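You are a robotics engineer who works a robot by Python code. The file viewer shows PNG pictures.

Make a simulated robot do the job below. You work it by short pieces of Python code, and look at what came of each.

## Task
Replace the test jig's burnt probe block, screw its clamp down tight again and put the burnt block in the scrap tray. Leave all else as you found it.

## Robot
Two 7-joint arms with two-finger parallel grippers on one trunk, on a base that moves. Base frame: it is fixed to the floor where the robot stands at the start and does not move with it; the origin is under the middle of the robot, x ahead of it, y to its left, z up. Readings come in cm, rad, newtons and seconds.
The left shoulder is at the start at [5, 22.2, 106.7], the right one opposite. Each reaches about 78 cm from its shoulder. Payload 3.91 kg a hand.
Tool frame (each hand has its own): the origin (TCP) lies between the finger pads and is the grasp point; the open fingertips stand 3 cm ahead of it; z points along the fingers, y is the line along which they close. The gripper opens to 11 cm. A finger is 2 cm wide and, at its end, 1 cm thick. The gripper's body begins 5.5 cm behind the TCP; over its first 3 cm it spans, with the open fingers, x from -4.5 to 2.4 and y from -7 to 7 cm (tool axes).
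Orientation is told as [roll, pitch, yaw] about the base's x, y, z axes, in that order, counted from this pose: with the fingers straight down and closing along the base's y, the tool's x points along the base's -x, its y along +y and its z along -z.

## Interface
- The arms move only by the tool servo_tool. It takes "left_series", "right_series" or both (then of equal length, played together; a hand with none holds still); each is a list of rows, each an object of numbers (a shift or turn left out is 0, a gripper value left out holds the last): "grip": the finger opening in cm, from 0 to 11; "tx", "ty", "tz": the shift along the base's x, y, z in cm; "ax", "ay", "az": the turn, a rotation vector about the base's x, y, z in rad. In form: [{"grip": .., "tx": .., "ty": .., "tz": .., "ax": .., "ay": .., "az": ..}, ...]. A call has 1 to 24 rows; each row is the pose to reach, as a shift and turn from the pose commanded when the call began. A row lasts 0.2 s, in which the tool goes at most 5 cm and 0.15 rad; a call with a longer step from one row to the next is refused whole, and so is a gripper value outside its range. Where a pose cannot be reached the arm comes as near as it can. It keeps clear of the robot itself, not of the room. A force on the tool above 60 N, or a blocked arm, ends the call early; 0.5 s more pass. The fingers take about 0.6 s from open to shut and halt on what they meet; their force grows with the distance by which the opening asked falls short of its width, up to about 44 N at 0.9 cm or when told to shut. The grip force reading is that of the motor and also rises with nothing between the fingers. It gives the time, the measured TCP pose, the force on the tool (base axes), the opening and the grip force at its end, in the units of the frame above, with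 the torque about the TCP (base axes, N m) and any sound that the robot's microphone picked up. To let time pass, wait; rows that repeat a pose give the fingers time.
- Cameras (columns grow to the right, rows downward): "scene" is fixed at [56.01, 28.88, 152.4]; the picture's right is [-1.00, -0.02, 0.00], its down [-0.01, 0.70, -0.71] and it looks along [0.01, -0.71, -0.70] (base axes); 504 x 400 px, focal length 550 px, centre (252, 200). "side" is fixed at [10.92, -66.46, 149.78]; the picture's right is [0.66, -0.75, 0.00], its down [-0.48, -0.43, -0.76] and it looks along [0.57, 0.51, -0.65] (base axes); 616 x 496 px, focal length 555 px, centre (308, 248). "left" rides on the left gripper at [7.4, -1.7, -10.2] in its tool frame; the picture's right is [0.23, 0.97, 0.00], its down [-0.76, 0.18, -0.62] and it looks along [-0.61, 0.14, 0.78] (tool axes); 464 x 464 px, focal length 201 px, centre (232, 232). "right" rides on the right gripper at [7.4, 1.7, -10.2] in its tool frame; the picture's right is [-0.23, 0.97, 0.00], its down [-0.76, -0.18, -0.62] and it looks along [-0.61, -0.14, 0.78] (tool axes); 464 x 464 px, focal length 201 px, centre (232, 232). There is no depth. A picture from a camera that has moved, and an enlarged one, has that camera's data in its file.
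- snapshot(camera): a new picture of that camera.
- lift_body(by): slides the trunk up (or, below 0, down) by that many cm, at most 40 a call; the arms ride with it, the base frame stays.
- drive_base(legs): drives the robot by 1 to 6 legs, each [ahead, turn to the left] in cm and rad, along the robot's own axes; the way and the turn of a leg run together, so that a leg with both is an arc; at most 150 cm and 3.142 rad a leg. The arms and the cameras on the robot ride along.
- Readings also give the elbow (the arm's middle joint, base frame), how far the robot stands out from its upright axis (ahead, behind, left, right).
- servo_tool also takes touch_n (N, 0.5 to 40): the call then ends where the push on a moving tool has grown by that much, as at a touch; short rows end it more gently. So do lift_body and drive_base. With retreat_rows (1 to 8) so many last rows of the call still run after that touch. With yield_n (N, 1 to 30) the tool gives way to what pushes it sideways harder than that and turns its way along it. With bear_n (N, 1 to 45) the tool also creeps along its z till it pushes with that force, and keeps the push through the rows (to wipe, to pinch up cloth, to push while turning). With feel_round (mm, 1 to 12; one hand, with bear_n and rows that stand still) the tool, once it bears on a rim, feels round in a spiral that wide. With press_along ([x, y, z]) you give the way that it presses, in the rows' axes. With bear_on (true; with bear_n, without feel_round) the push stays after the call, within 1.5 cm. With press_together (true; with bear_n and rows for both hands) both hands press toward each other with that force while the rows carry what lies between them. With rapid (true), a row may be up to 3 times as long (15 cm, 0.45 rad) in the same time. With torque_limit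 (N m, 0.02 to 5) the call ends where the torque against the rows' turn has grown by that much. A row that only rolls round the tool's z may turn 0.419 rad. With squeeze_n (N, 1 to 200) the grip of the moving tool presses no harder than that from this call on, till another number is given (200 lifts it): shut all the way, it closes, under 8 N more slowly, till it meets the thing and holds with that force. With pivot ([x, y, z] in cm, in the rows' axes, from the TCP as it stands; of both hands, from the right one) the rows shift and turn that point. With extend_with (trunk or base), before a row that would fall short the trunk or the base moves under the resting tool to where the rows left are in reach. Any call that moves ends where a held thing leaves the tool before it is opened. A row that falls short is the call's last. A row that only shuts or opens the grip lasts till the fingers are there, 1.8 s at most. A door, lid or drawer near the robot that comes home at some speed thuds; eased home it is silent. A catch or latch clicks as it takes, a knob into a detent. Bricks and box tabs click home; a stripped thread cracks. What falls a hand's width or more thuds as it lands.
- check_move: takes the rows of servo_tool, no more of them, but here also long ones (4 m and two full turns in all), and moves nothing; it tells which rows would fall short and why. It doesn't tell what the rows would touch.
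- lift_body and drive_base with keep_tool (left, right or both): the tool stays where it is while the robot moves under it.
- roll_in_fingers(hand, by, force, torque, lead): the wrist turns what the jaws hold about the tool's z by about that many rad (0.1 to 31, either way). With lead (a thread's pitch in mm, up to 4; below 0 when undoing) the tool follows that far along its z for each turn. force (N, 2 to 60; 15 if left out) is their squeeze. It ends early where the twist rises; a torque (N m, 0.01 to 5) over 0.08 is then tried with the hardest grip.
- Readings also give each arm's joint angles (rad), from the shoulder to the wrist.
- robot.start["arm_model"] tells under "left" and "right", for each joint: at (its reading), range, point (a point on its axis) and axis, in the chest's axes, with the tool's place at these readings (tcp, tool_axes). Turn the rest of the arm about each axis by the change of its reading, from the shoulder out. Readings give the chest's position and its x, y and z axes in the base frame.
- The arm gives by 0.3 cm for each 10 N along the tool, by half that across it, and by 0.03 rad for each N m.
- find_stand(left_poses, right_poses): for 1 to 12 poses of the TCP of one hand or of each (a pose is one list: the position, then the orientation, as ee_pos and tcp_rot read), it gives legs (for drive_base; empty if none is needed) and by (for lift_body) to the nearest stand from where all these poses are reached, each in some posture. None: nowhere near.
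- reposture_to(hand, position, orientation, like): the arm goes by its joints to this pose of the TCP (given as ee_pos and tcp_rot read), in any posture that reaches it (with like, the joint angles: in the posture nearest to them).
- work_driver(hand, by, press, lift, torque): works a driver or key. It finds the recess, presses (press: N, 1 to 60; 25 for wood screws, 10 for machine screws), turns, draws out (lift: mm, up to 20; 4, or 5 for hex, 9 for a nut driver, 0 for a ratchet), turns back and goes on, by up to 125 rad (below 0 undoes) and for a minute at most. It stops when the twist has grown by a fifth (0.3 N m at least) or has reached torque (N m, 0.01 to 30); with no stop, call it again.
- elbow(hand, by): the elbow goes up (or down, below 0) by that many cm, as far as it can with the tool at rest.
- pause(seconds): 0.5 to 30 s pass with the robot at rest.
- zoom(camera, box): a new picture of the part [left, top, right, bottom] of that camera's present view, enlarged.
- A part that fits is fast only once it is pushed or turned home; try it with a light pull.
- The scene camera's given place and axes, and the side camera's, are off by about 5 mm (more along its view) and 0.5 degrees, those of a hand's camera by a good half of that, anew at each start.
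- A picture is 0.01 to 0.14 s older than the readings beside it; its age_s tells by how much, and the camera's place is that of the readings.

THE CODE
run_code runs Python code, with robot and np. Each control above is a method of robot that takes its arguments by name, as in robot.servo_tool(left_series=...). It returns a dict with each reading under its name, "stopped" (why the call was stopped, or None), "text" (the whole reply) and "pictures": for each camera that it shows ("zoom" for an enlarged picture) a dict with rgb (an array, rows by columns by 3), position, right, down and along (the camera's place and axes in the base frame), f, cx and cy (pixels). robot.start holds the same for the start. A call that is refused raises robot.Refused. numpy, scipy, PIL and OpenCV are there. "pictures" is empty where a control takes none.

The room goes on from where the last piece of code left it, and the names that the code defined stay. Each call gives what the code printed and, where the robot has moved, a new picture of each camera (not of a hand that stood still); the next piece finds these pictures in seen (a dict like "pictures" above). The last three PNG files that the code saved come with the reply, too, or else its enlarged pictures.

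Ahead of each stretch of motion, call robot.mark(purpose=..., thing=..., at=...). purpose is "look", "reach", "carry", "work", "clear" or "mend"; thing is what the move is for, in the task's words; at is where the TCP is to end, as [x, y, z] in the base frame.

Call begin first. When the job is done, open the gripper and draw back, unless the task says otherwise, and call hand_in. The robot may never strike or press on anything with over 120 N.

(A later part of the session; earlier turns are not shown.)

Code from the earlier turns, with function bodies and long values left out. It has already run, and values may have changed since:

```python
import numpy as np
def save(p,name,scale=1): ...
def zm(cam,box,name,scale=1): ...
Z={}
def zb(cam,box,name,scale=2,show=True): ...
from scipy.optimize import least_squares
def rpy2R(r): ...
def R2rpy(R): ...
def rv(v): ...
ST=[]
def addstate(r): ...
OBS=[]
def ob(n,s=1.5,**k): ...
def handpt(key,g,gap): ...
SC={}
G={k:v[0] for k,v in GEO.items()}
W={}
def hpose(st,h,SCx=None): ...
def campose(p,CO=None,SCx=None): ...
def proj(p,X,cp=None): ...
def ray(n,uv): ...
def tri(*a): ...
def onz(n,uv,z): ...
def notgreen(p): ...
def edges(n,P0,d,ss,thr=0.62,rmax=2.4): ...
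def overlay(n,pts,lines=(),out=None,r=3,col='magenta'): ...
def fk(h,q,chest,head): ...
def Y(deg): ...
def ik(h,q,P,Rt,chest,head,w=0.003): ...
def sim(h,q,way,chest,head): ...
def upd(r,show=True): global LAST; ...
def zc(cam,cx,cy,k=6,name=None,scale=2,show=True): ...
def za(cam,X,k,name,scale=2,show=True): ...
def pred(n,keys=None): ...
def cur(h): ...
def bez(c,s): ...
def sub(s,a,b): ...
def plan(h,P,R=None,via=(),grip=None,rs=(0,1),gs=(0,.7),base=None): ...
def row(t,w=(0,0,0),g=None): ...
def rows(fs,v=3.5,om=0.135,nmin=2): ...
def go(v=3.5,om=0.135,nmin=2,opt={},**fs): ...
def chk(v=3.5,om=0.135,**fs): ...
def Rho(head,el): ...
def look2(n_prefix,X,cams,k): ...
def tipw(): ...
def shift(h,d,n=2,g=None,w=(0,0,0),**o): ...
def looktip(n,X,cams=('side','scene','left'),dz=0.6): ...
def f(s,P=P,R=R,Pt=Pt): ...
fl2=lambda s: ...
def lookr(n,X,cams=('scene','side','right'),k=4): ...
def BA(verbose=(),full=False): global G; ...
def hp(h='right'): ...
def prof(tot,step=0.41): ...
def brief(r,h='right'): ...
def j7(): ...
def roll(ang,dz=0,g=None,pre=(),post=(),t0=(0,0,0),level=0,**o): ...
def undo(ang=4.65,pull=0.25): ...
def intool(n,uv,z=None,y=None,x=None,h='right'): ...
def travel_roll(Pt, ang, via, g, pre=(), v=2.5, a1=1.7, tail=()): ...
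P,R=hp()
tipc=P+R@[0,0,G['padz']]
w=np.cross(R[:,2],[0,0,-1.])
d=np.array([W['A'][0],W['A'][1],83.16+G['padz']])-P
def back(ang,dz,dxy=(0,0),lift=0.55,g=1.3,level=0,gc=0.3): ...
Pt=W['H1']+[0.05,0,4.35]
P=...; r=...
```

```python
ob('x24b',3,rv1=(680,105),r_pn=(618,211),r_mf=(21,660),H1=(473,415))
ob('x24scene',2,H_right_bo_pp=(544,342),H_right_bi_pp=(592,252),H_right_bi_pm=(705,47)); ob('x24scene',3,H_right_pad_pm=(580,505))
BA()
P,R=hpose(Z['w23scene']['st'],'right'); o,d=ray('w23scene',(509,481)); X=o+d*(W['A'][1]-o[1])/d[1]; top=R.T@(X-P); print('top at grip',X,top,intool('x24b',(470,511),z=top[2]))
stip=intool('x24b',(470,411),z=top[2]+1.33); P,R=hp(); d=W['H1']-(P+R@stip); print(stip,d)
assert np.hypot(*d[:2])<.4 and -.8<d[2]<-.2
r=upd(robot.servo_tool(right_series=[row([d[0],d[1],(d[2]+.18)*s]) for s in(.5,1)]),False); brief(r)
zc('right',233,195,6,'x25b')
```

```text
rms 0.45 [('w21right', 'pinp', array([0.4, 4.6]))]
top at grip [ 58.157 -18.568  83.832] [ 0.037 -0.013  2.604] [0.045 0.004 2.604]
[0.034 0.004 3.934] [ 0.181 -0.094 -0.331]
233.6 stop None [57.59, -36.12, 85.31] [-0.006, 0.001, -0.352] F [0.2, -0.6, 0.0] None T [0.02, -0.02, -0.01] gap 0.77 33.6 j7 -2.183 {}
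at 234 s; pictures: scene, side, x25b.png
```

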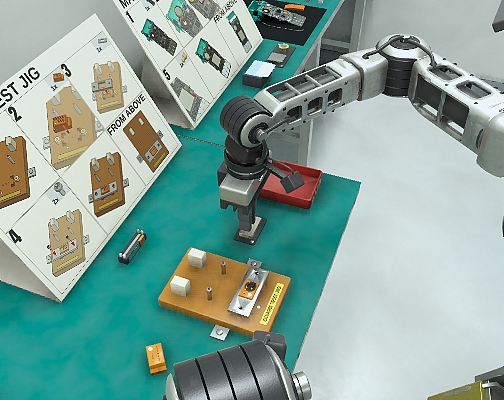

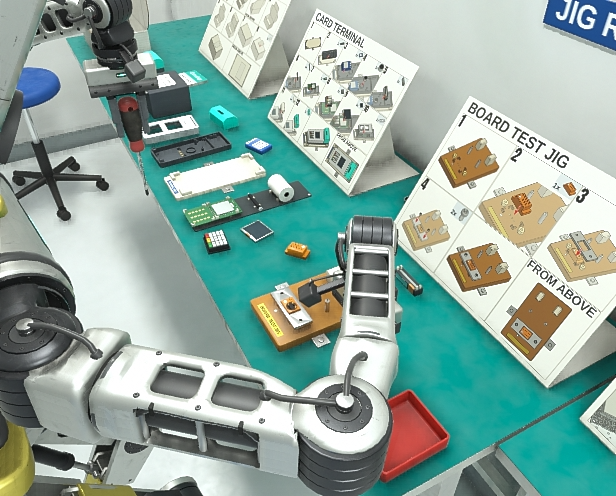

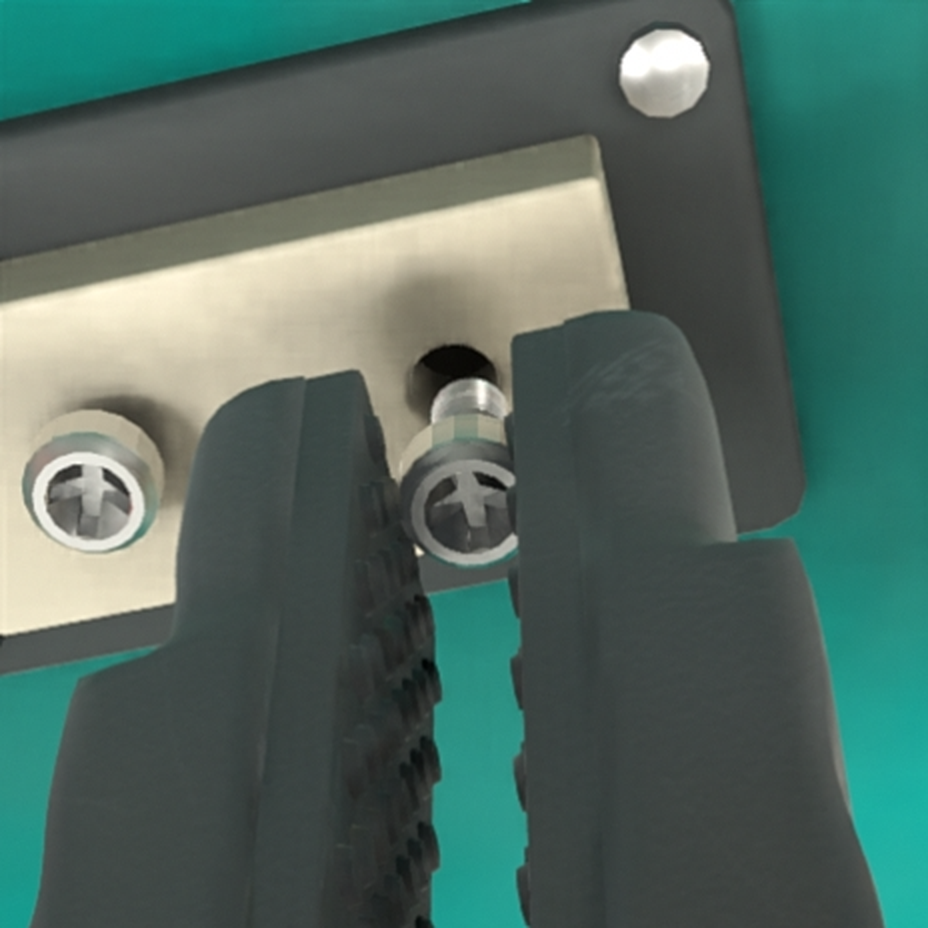

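```python
def loc(h='right'):
    st=len(ST)-1; obs=[o for o in OBS if Z[o[0]]['st']==st and ((o[1] in W and Z[o[0]]['cam']==h) or o[1].startswith('H_'+h))]
    def f(x):
        S=dict(SC); S[(st,h)]=x; r=[]
        for n,k,uv,s in obs:
            if k[:2]=='H_':
                _,t=handpt(k,G,{hh:ST[st][hh][2] for hh in('left','right')}); P,R=hpose(st,h,S); X=P+R@t
            else: X=W[k]
            r.append((proj(Z[n],X,campose(Z[n],None,S))-uv)/s)
        return np.r_[np.concatenate(r),x/np.array([.08]*3+[.0015]*3)]
    s=least_squares(f,np.zeros(6),x_scale='jac'); SC[(st,h)]=s.x
    print('loc',s.x[:3],'res',np.abs(s.fun[:-6]).max().round(1),'sd',np.sqrt(np.diag(np.linalg.inv(s.jac.T@s.jac)))[:3]); return hpose(st,h)
ob('x25b',2,rv1=(664,71),r_pn=(604,176),H1=(452,385),r_mf=(2,635))
P,R=loc(); d=W['H1']-(P+R@stip); print(d); assert np.hypot(*d[:2])<.25
dxy=d[:2]*.85
r=upd(robot.servo_tool(right_series=[row([dxy[0],dxy[1],z]) for z in(-.03,d[2]+.1,d[2]-.1,d[2]-.3,d[2]-.52,d[2]-.7)],touch_n=3),False); brief(r)
zc('right',233,195,6,'x26b')
```

```text
loc [-0.028 -0.021  0.065] res 2.1 sd [0.017 0.013 0.039]
[-0.092 -0.051 -0.265]
235.1 stop None [57.59, -36.2, 84.36] [-0.006, -0.001, -0.352] F [-0.3, 0.4, 0.7] None T [0.01, 0.04, 0.01] gap 0.77 33.5 j7 -2.183 {}
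at 235 s; pictures: scene, right, side, x26b.png
```

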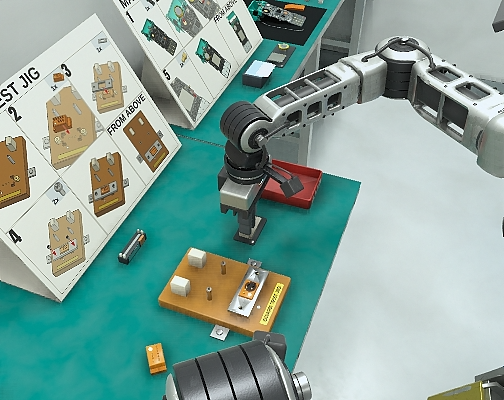

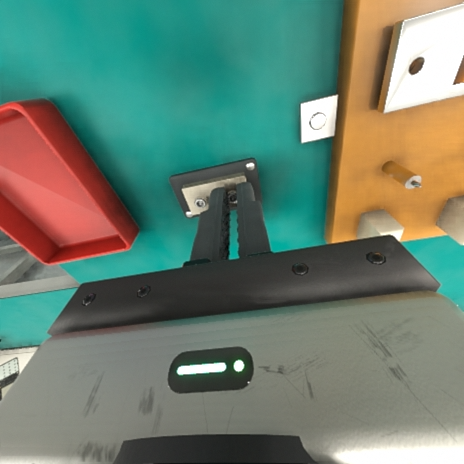

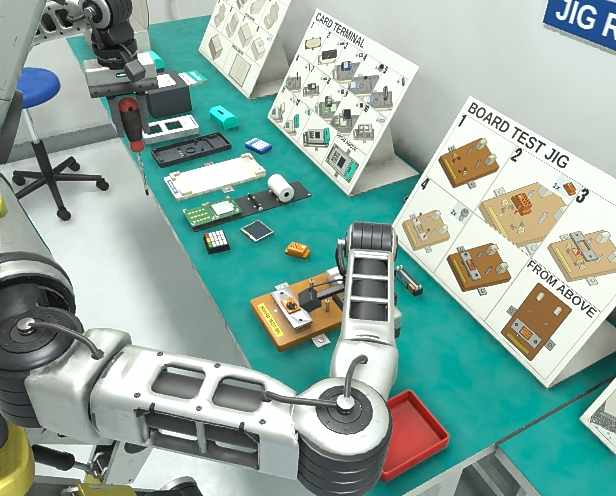

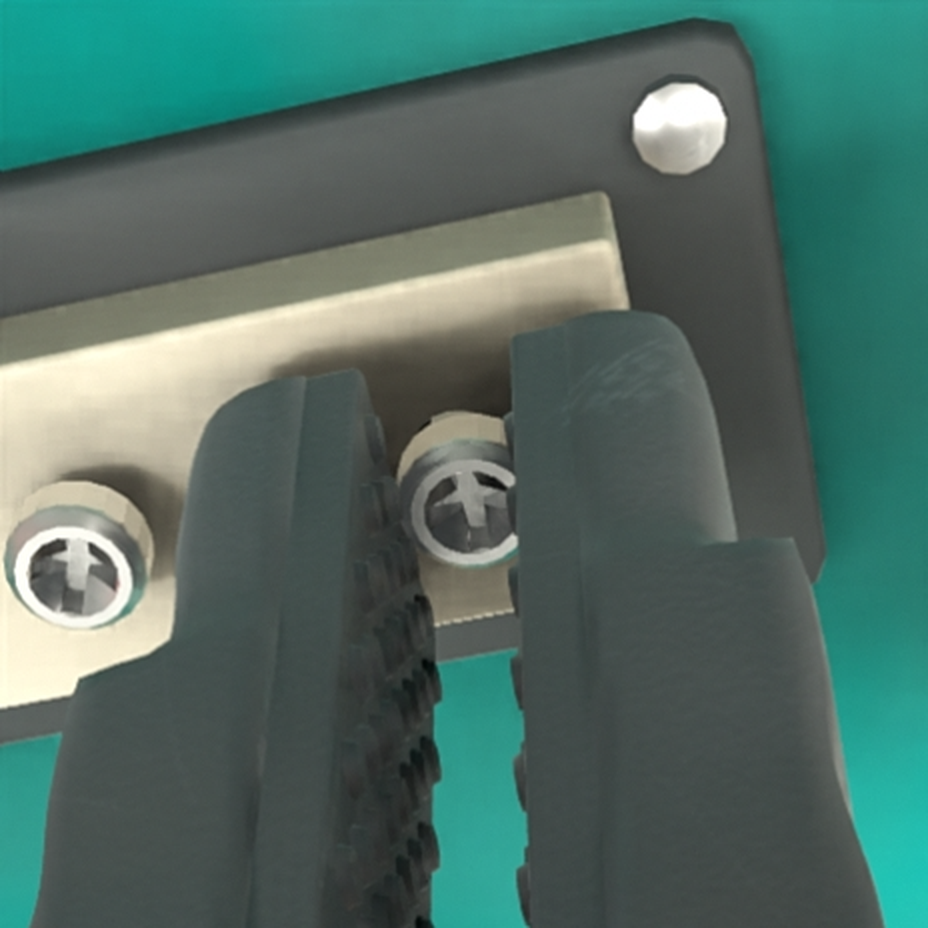

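```python
JC=(W['A']+W['B'])/2; ey=(W['A']-W['B']); ey[2]=0; ey/=np.linalg.norm(ey); ex=np.cross(ey,[0,0,1.]); JY=np.degrees(np.arctan2(ey[1],ey[0]))-180; print(JC,JY)
P=cur('right')[0]; Pt=np.array([JC[0],JC[1],86.9])
robot.mark(purpose='clear',thing='second clamp screw',at=P.tolist())
brief(upd(robot.servo_tool(right_series=[row([0,0,0],g=1.25)]),False))
robot.mark(purpose='reach',thing='clamp',at=[JC[0],JC[1],85.45])
r=go(v=3,om=.14,right=plan('right',Pt,Y(JY),via=[P+[0,0,8],Pt+[0,0,6]],grip=4.6,rs=(.15,.92),gs=(.2,.7)))
za('scene',JC,5,'y27scene'); zc('right',232,170,2.6,'y27right'); pred('y27right')
```

```text
[ 56.923 -21.836  83.418] -110.4492838228441
235.7 stop None [57.53, -36.19, 84.19] [-0.006, -0.001, -0.352] F [0.0, -0.3, 0.1] [0.17, -0.12, 0.46] T [0.01, -0.03, 0.01] gap 1.25 0.1 j7 -2.183 {}
stopped: None
left [57.05, 15.86, 104.46] [0.004, -0.006, 1.082] F [0.7, -0.9, -0.7] T [-0.02, 0.01, 0.02] gap 3.24 44.1 q [2.107, 1.065, -1.573, 2.025, -1.119, 1.874, -0.833]
right [56.91, -21.81, 87.02] [0.005, 0.003, -1.928] F [1.2, 0.2, 0.5] T [0.0, 0.01, 0.01] gap 4.48 0.0 q [1.583, 0.641, -1.585, 1.862, -1.567, 1.557, -0.188]
y27right {'A': (410, 344), 'B': (516, 765), 'cl_mf': (620, 777), 'cl_mn': (435, 810), 'cl_pf': (522, 221), 'cl_pn': (264, 285), 'dotj': (317, 480), 'doto': (420, 530), 'lab_mf': (349, 762), 'lab_mn': (293, 772), 'lab_pf': (184, 325), 'pinm': (863, 685), 'pinp': (865, 320), 'rv1': (747, 927), 'tabm': (639, 800), 'lab_pn': (110, 343), 'tip7': (511, 793), 'Bup': (516, 770), 'Aup': (410, 348)}
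at 239 s; pictures: scene, right, side, y27scene.png, y27right.png
```

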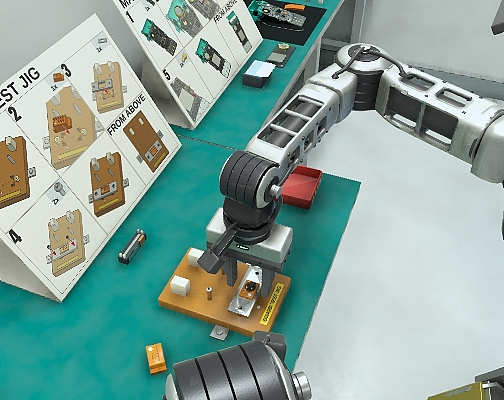

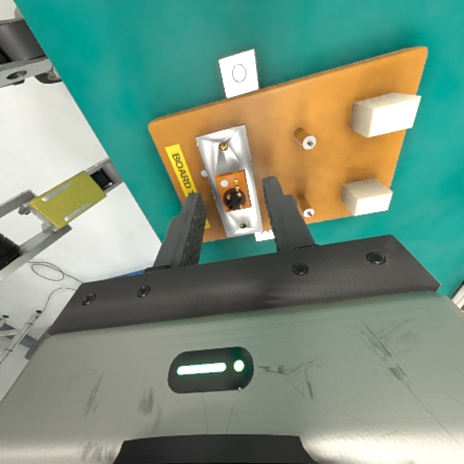

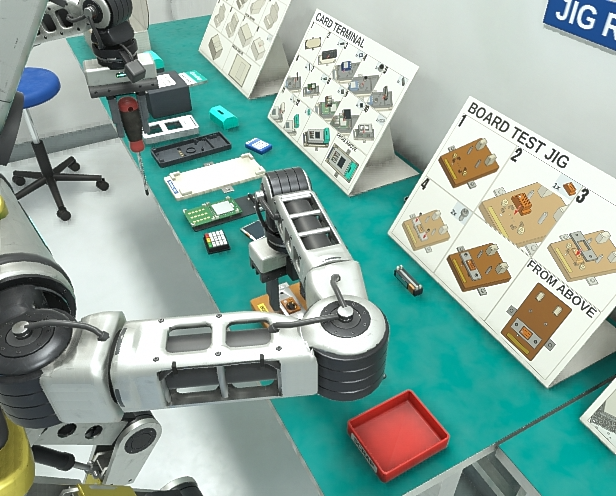

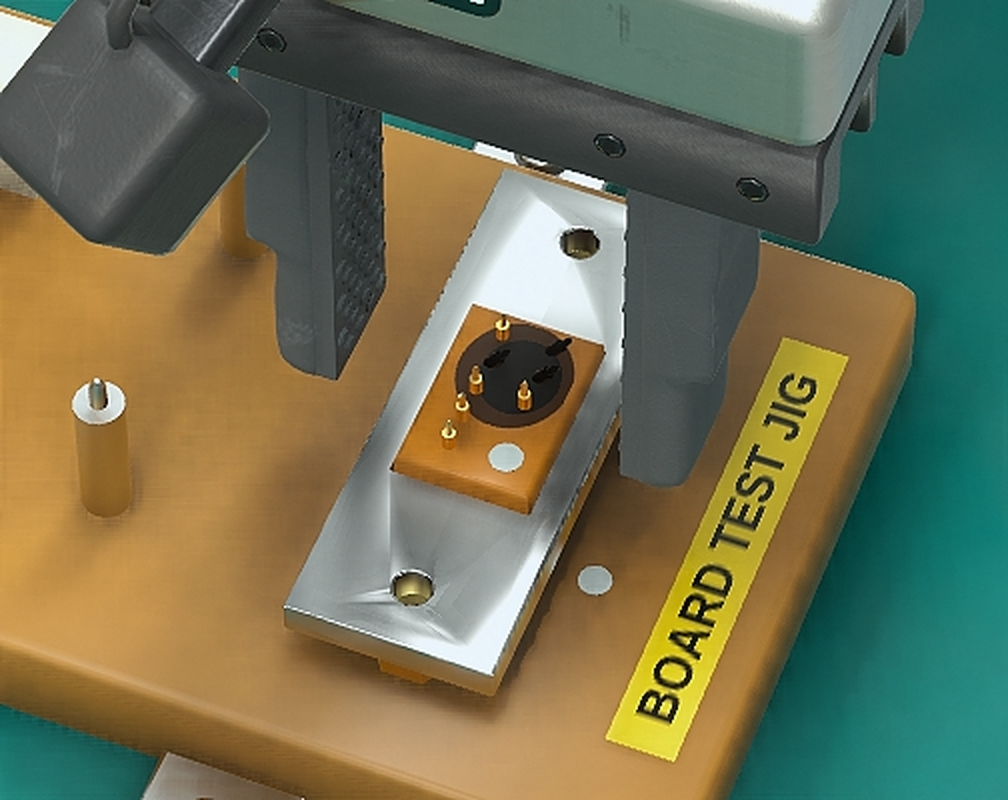

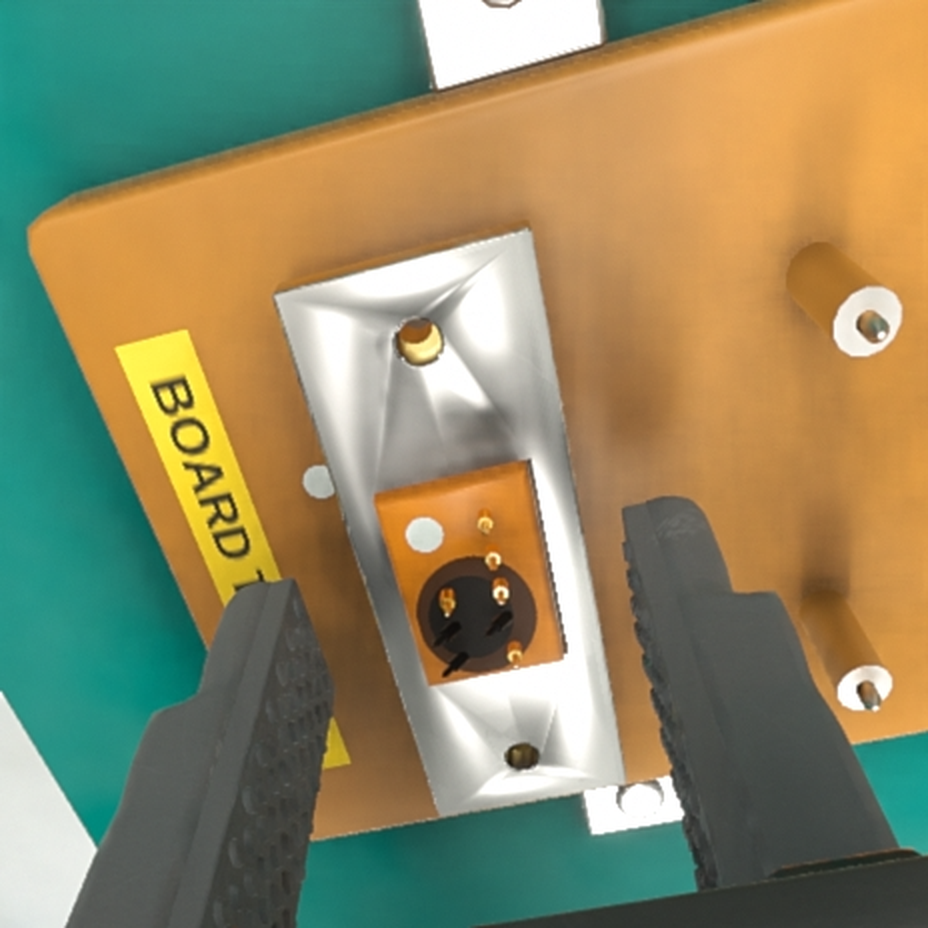

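```python
ob('y27right',2,lab_pf=(187,329),lab_pn=(115,348),dotj=(320,482),pinp=(867,321),pinm=(865,688),tabm=(640,801),lab_mf=(350,764),k_pf=(529,228),k_pn=(273,295),k_mf=(625,782),k_A=(419,341),k_B=(521,756))
ob('y27scene',k_pf=(284,606),k_pn=(493,677),k_mf=(505,169),k_A=(412,587),k_B=(579,243),H_right_bi_pp=(271,40),H_right_bi_pm=(609,145),H_right_bo_pm=(751,189))
ob('y27scene',3,H_right_pad_pp=(336,380),H_right_pad_mp=(386,287),H_right_pad_pm=(618,473))
BA(['k_pf','k_pn','k_mf','k_A','k_B','A','B'])
def zat(n,uv,X):
    o,d=ray(n,uv); t=np.dot(X[:2]-o[:2],d[:2])/np.dot(d[:2],d[:2]); return (o+t*d)[2]
zb_=zat('y27scene',(493,696),W['k_pn']); print('bottom',zb_,zat('y27scene',(285,626),W['k_pf']),zat('s_jig',(579,797),W['cl_mn']),W['cl_mn'][2])
kc=(W['k_A']+W['k_B'])/2; v=W['k_A']-W['k_B']; ky=np.degrees(np.arctan2(v[1],v[0]))-180; P,R=hp(); print(kc,ky,P,np.degrees(R2rpy(R)))
```

```text
rms 0.46 [('w21right', 'pinp', array([0.4, 4.9]))]
k_pf [ 60.089 -18.281  83.085]
k_pn [ 56.945 -17.143  83.003]
k_mf [ 56.955 -26.7    83.026]
k_A [ 58.195 -18.618  83.127]
k_B [ 55.756 -25.157  83.108]
A [ 58.143 -18.572  83.412]
B [ 55.706 -25.108  83.407]
bottom 82.5029081497257 82.56326053321224 82.47531540482008 82.99554103346495
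[ 56.976 -21.887  83.117] -110.45550210331866 [ 56.917 -21.756  87.015] [   0.246    0.143 -110.512]
at 239 s; pictures: none, as the robot has not moved
```

```python
kc=(onz('y27right',(419,341),83)+onz('y27right',(521,756),83)+onz('y27scene',(412,587),83)+onz('y27scene',(579,243),83))/4
d=np.array([kc[0],kc[1],82.6+G['padz']])-P; w=np.cross(R[:,2],[0,0,-1.])*.7; print(kc,d)
r=upd(robot.servo_tool(right_series=[row([d[0],d[1],d[2]*s],w) for s in(.35,.75,1)]+[row(d,w,g=2.75)]),False); brief(r)
za('scene',JC,5,'y28scene'); zc('right',232,170,2.6,'y28right'); pred('y28right')
```

```text
[ 56.965 -21.952  83.   ] [ 0.048 -0.197 -1.506]
240.7 stop None [56.94, -22.02, 85.43] [-0.002, 0.003, -1.929] F [-1.5, -0.5, -0.4] None T [0.04, 0.1, 0.02] gap 3.34 26.1 j7 -0.201 {}
y28right {'A': (394, 369), 'B': (513, 818), 'cl_mf': (625, 829), 'cl_mn': (427, 863), 'cl_pf': (518, 233), 'cl_pn': (232, 304), 'dotj': (297, 512), 'doto': (407, 571), 'lab_mf': (335, 808), 'lab_mn': (276, 819), 'lab_pf': (148, 346), 'pinm': (892, 739), 'pinp': (902, 344), 'tabm': (646, 845), 'lab_pn': (69, 365), 'tip7': (507, 852), 'Bup': (512, 824), 'Aup': (393, 375), 'k_A': (401, 362), 'k_B': (517, 806), 'k_mf': (629, 833), 'k_pf': (523, 237), 'k_pn': (239, 310)}
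at 241 s; pictures: scene, right, side, y28scene.png, y28right.png
```

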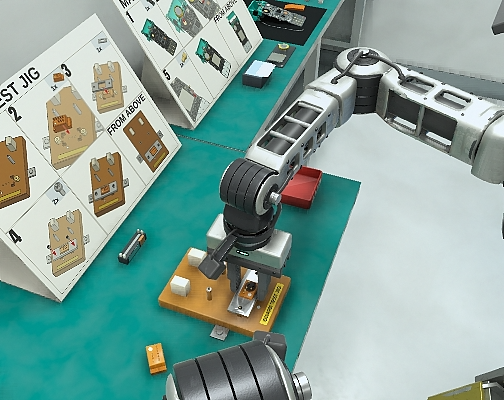

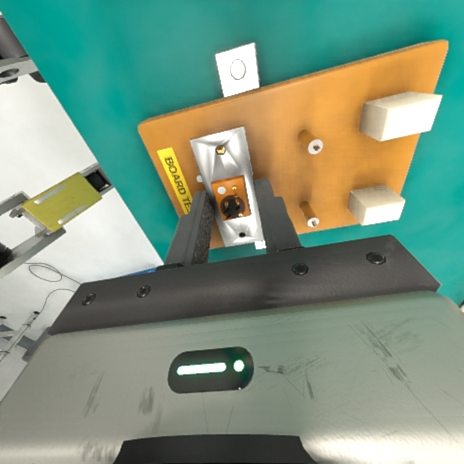

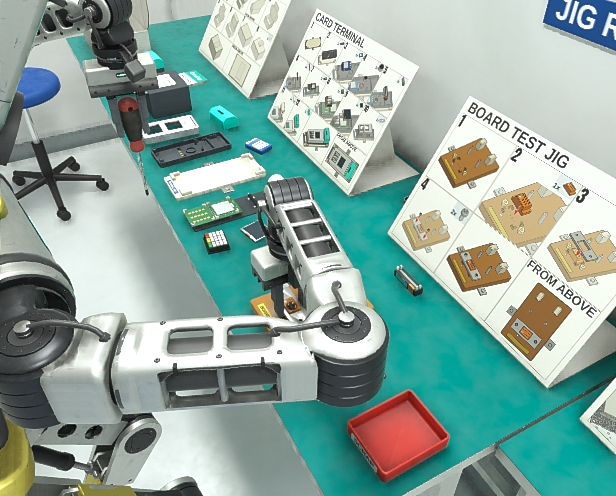

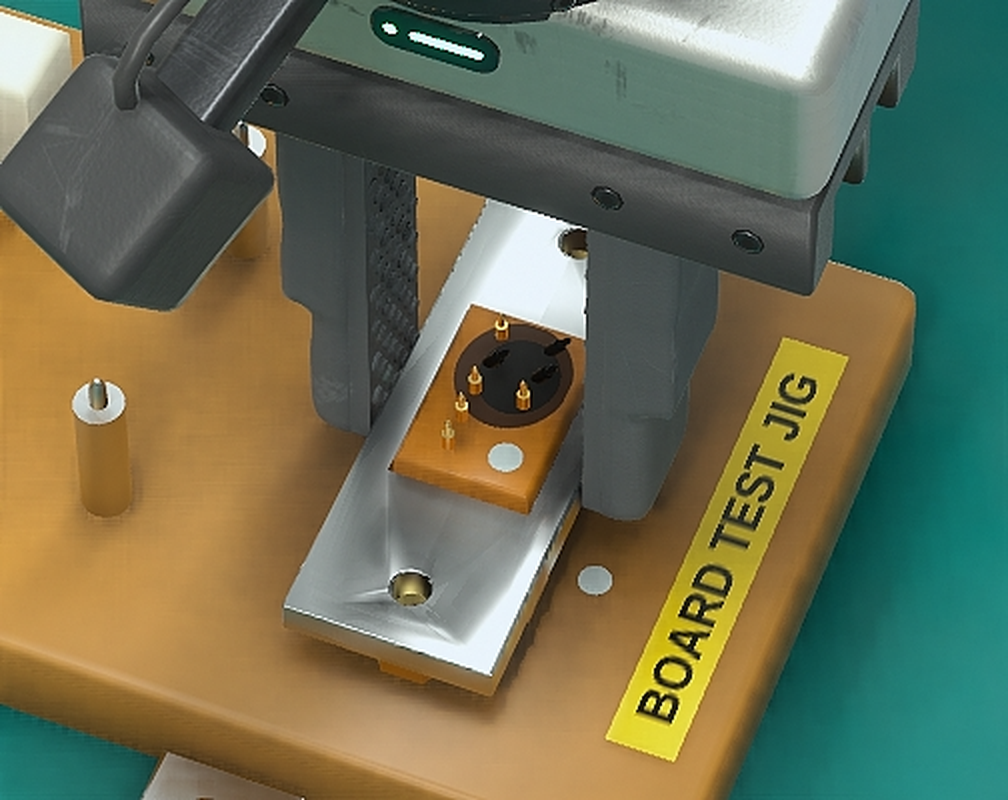

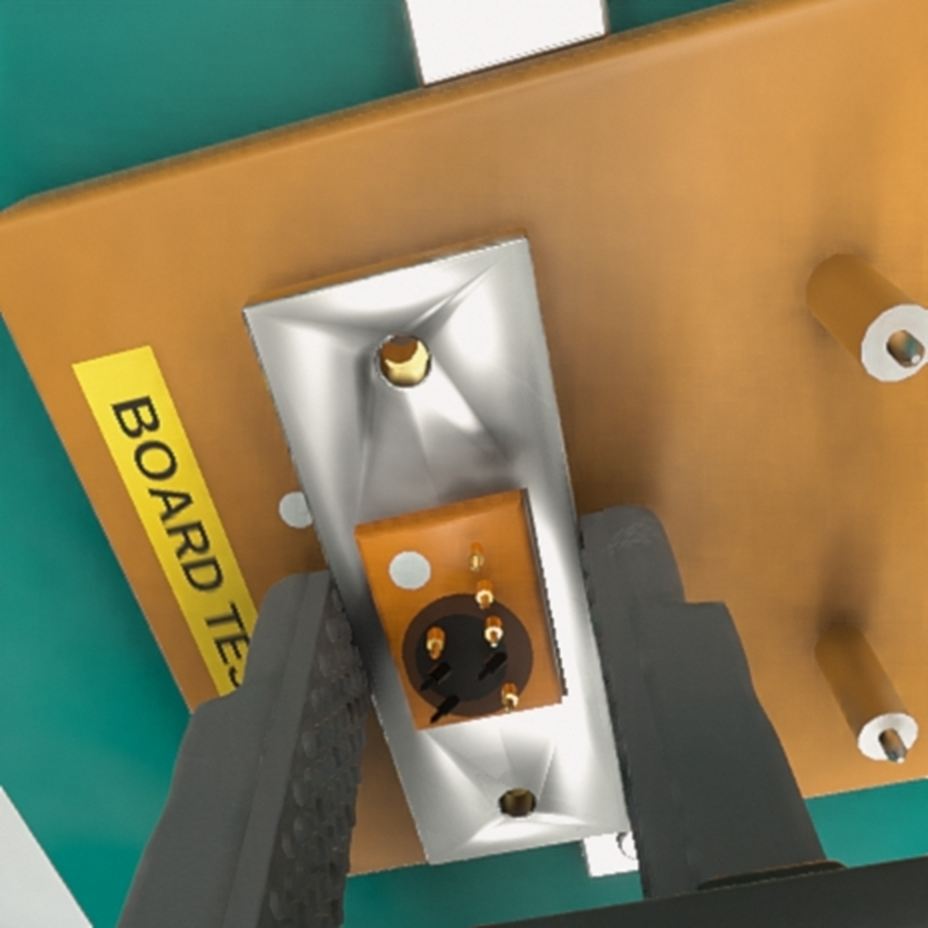

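```python
ob('y28right',2,lab_pf=(149,345),lab_pn=(72,364),dotj=(296,510),pinp=(899,343),pinm=(887,737))
ob('y28scene',H_right_bi_pp=(273,95),H_right_bi_pm=(607,198),H_right_bo_pm=(748,241)); ob('y28scene',3,H_right_pad_pm=(581,507))
P,R=loc(); print(P); CLG=(P,R)
Lay=np.array([64,-39.5,80.13+(P[2]-82.5)])
robot.mark(purpose='carry',thing='clamp',at=Lay.tolist())
s0=-.06*ex+.03*ey
r=upd(robot.servo_tool(right_series=[row(s0+[0,0,z]) for z in(.15,.5,1.0,1.5)],touch_n=6),False); brief(r)
za('scene',JC,5,'y29scene')
```

```text
loc [-0.003  0.007  0.075] res 1.5 sd [0.009 0.014 0.024]
[ 56.937 -22.013  85.505]
241.9 stop None [56.86, -22.04, 86.95] [0.002, 0.004, -1.926] F [-0.8, -0.1, -1.2] None T [0.02, 0.01, -0.01] gap 3.34 26.6 j7 -0.197 {}
at 242 s; pictures: scene, right, side, y29scene.png
```

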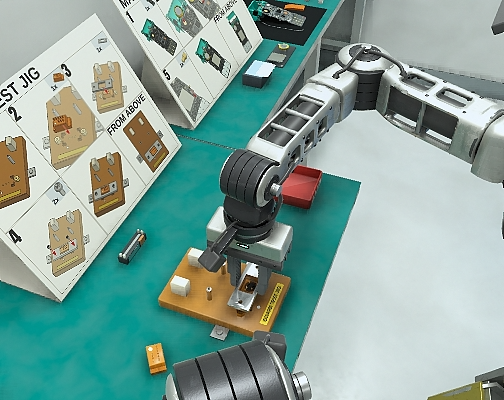

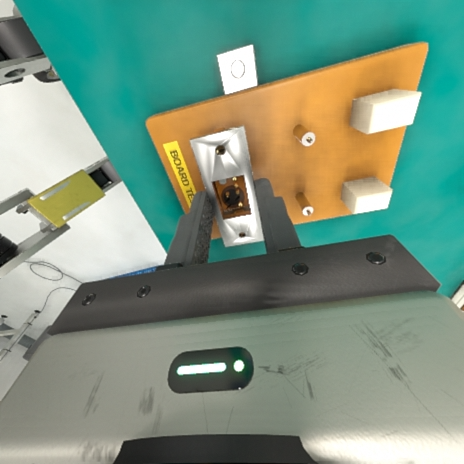

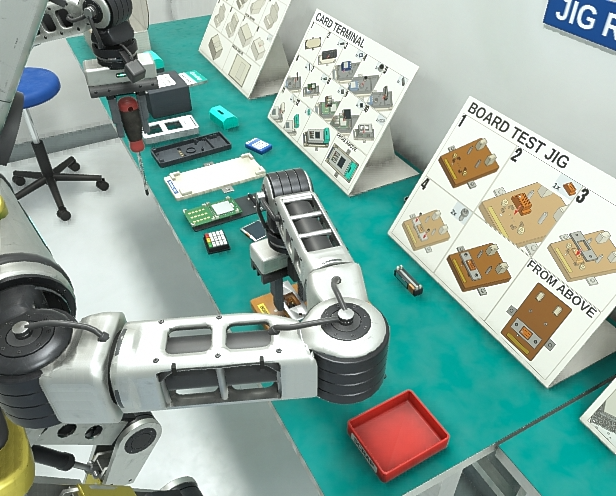

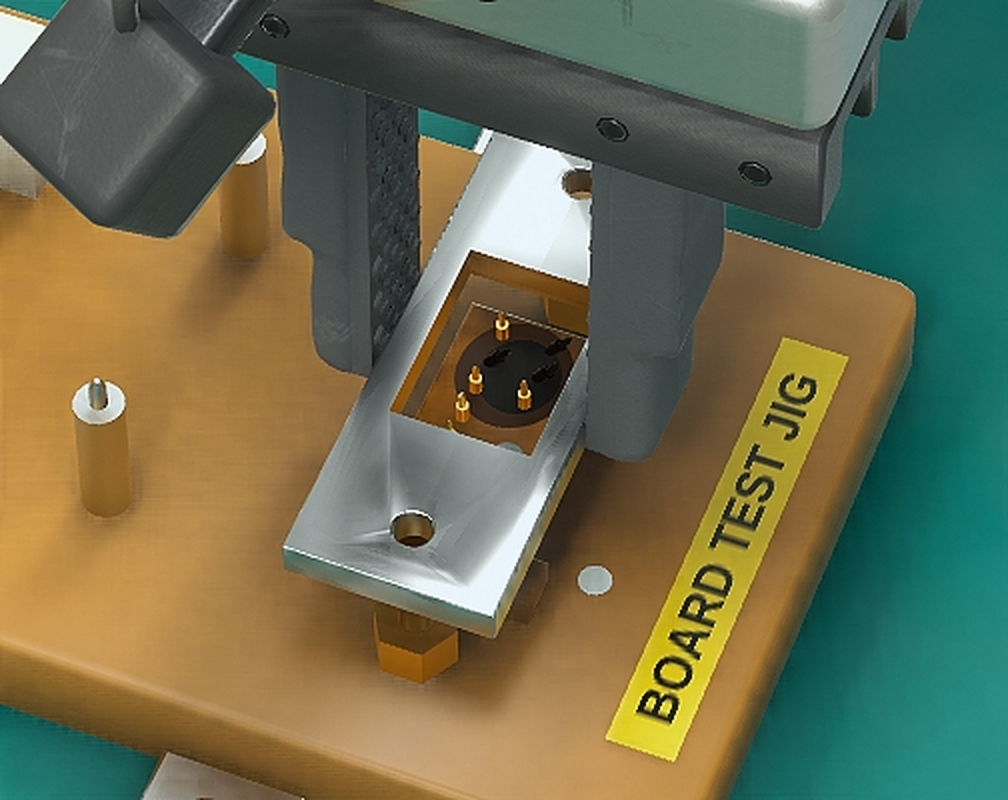

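```python
P=cur('right')[0]; Pt=Lay+[0,0,.45]
f=plan('right',Pt,Y(JY),via=[P+[0,0,4],P+[0,-4,5],Pt+[0,0,11],Pt+[0,0,4]])
print(np.array([P+f(s)[0]-[0,0,3] for s in np.linspace(0,1,11)]))
r=go(v=3,right=f)
r=upd(robot.servo_tool(right_series=[row([0,0,-z]) for z in(.2,.4,.55,.7)],touch_n=2),False); brief(r)
za('scene',Lay-[0,0,2],5,'y30scene'); za('scene',JC,6,'y30jig'); za('side',JC,6,'y30side')
```

```text
[[ 56.86  -22.04   83.95 ]
 [ 56.921 -22.481  85.689]
 [ 57.274 -23.87   87.006]
 [ 58.024 -26.122  87.954]
 [ 59.127 -28.965  88.488]
 [ 60.43  -32.02   88.517]
 [ 61.733 -34.879  87.951]
 [ 62.836 -37.182  86.745]
 [ 63.586 -38.694  84.952]
 [ 63.939 -39.383  82.77 ]
 [ 64.    -39.5    80.585]]
stopped: None
left [57.05, 15.85, 104.47] [0.004, -0.006, 1.082] F [0.1, 0.8, 0.3] T [0.01, 0.0, 0.02] gap 3.24 44.5 q [2.101, 1.07, -1.576, 2.032, -1.126, 1.866, -0.831]
right [64.01, -39.43, 83.67] [0.003, -0.004, -1.927] F [0.7, -0.8, -0.7] T [-0.01, -0.04, -0.02] gap 3.34 26.3 q [1.501, 0.794, -1.583, 1.379, -1.611, 1.503, -0.826]
245.6 stop None [64.15, -39.33, 83.17] [0.003, -0.004, -1.927] F [-0.7, -0.4, -0.6] None T [0.05, -0.03, 0.02] gap 3.34 25.7 j7 -0.827 {}
at 246 s; pictures: scene, right, side, y30scene.png, y30jig.png, y30side.png
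```

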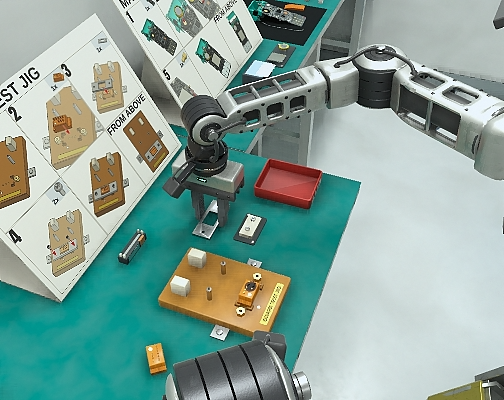

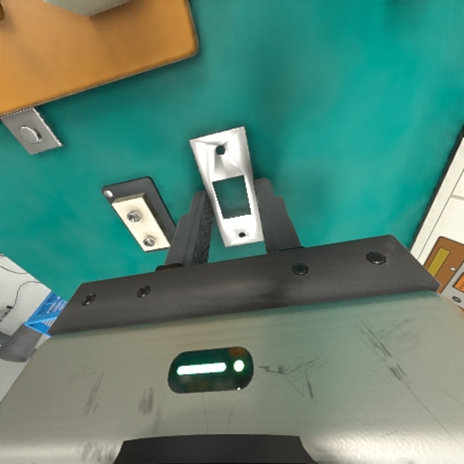

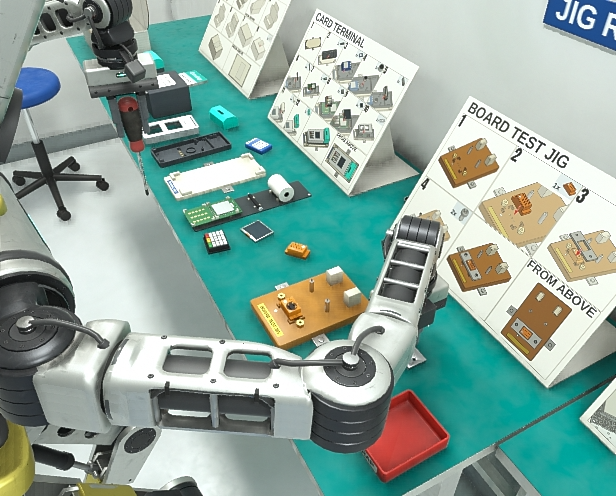

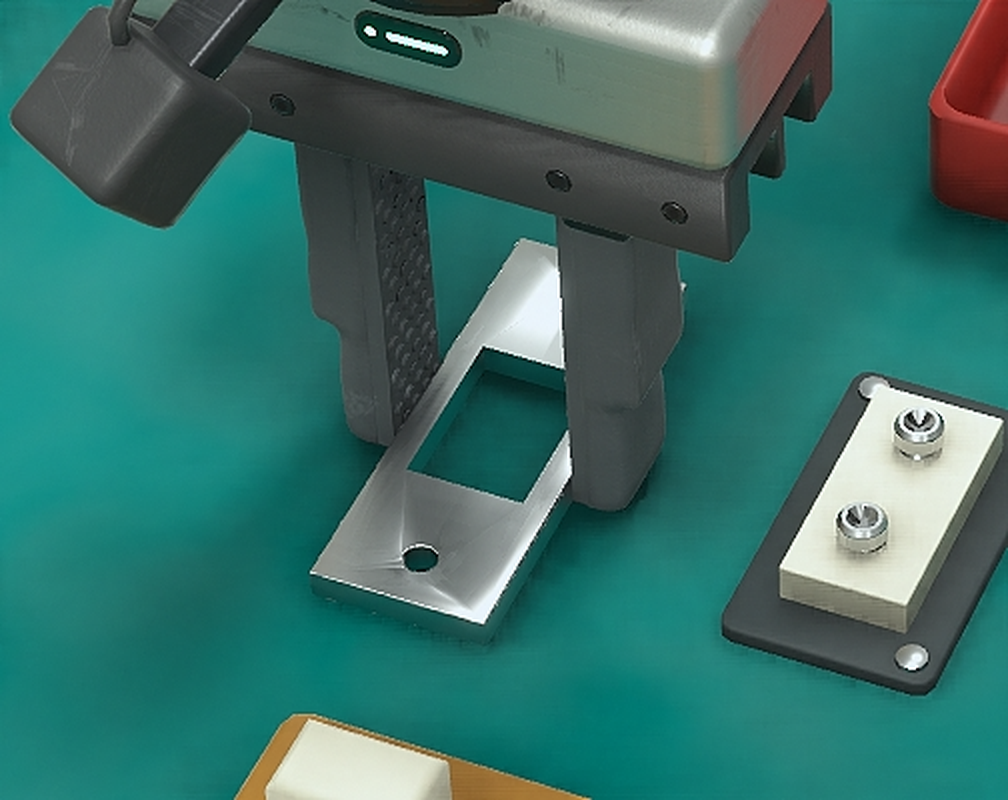

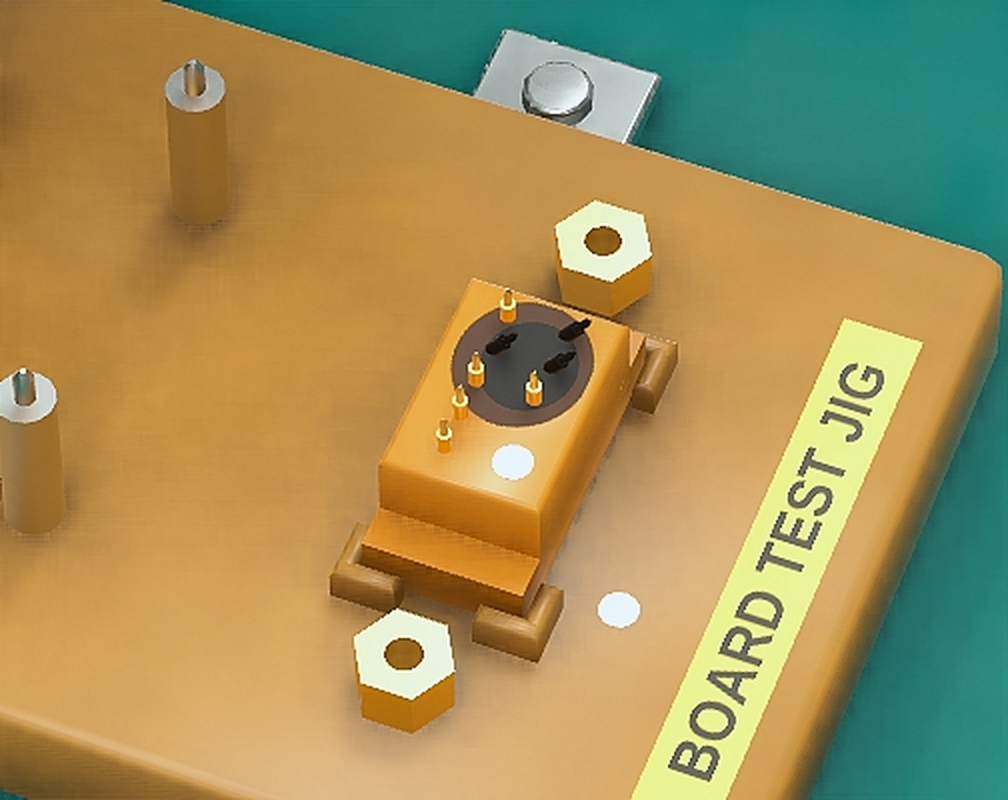

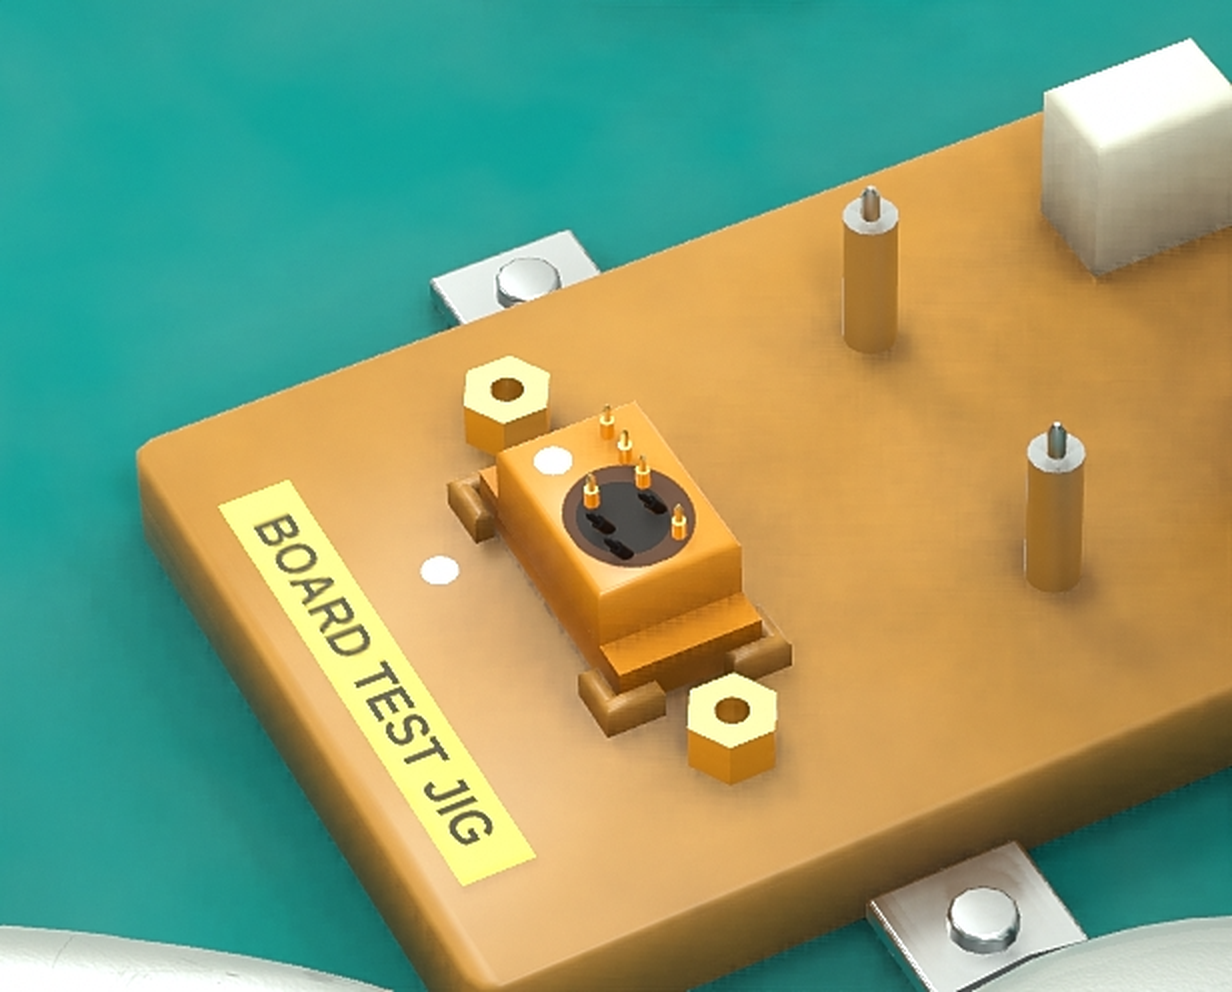

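```python
ob('y30jig',SA=(404,654),SB=(603,240)); ob('y30side',SA=(507,389),SB=(732,710))
ob('y30scene',H_right_bi_pp=(282,104),H_right_bi_pm=(558,181),H_right_bo_pm=(674,213)); ob('y30scene',3,H_right_pad_pm=(572,500))
robot.mark(purpose='clear',thing='clamp',at=cur('right')[0].tolist())
brief(upd(robot.servo_tool(right_series=[row([0,0,-.08]),row([0,0,-.08],g=4.2)]),False)); LAYP=cur('right')
P=cur('right')[0]; Pt=np.array([JC[0]+.03,JC[1]-.02,85.5])
robot.mark(purpose='reach',thing='burnt probe block',at=Pt.tolist())
r=go(v=3,right=plan('right',Pt,Y(JY),via=[P+[0,0,5],P+[0,0,11],Pt+[0,-2,7],Pt+[0,0,5]],grip=3.8,gs=(.4,.7)))
za('scene',JC,5,'z31scene'); zc('right',232,170,2.6,'z31right'); pred('z31right',['dotj','lab_pf','lab_pn','pinp','pinm'])
```

```text
246.3 stop None [63.99, -39.47, 83.12] [-0.002, -0.001, -1.928] F [-1.5, -0.2, 2.1] None T [0.01, -0.03, -0.02] gap 4.2 0.2 j7 -0.833 {}
stopped: None
left [57.05, 15.85, 104.46] [0.004, -0.006, 1.082] F [-0.4, -0.9, -1.3] T [0.0, 0.0, 0.04] gap 3.24 43.7 q [2.103, 1.066, -1.574, 2.028, -1.122, 1.871, -0.833]
right [56.95, -21.81, 85.27] [-0.002, -0.001, -1.928] F [0.5, -0.1, 0.0] T [0.0, 0.0, -0.02] gap 3.91 0.1 q [1.538, 0.635, -1.593, 1.852, -1.607, 1.539, -0.195]
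z31right {'dotj': (304, 528), 'lab_pf': (156, 363), 'lab_pn': (76, 382), 'pinp': (913, 366), 'pinm': (899, 756)}
at 249 s; pictures: scene, right, side, z31scene.png, z31right.png
```

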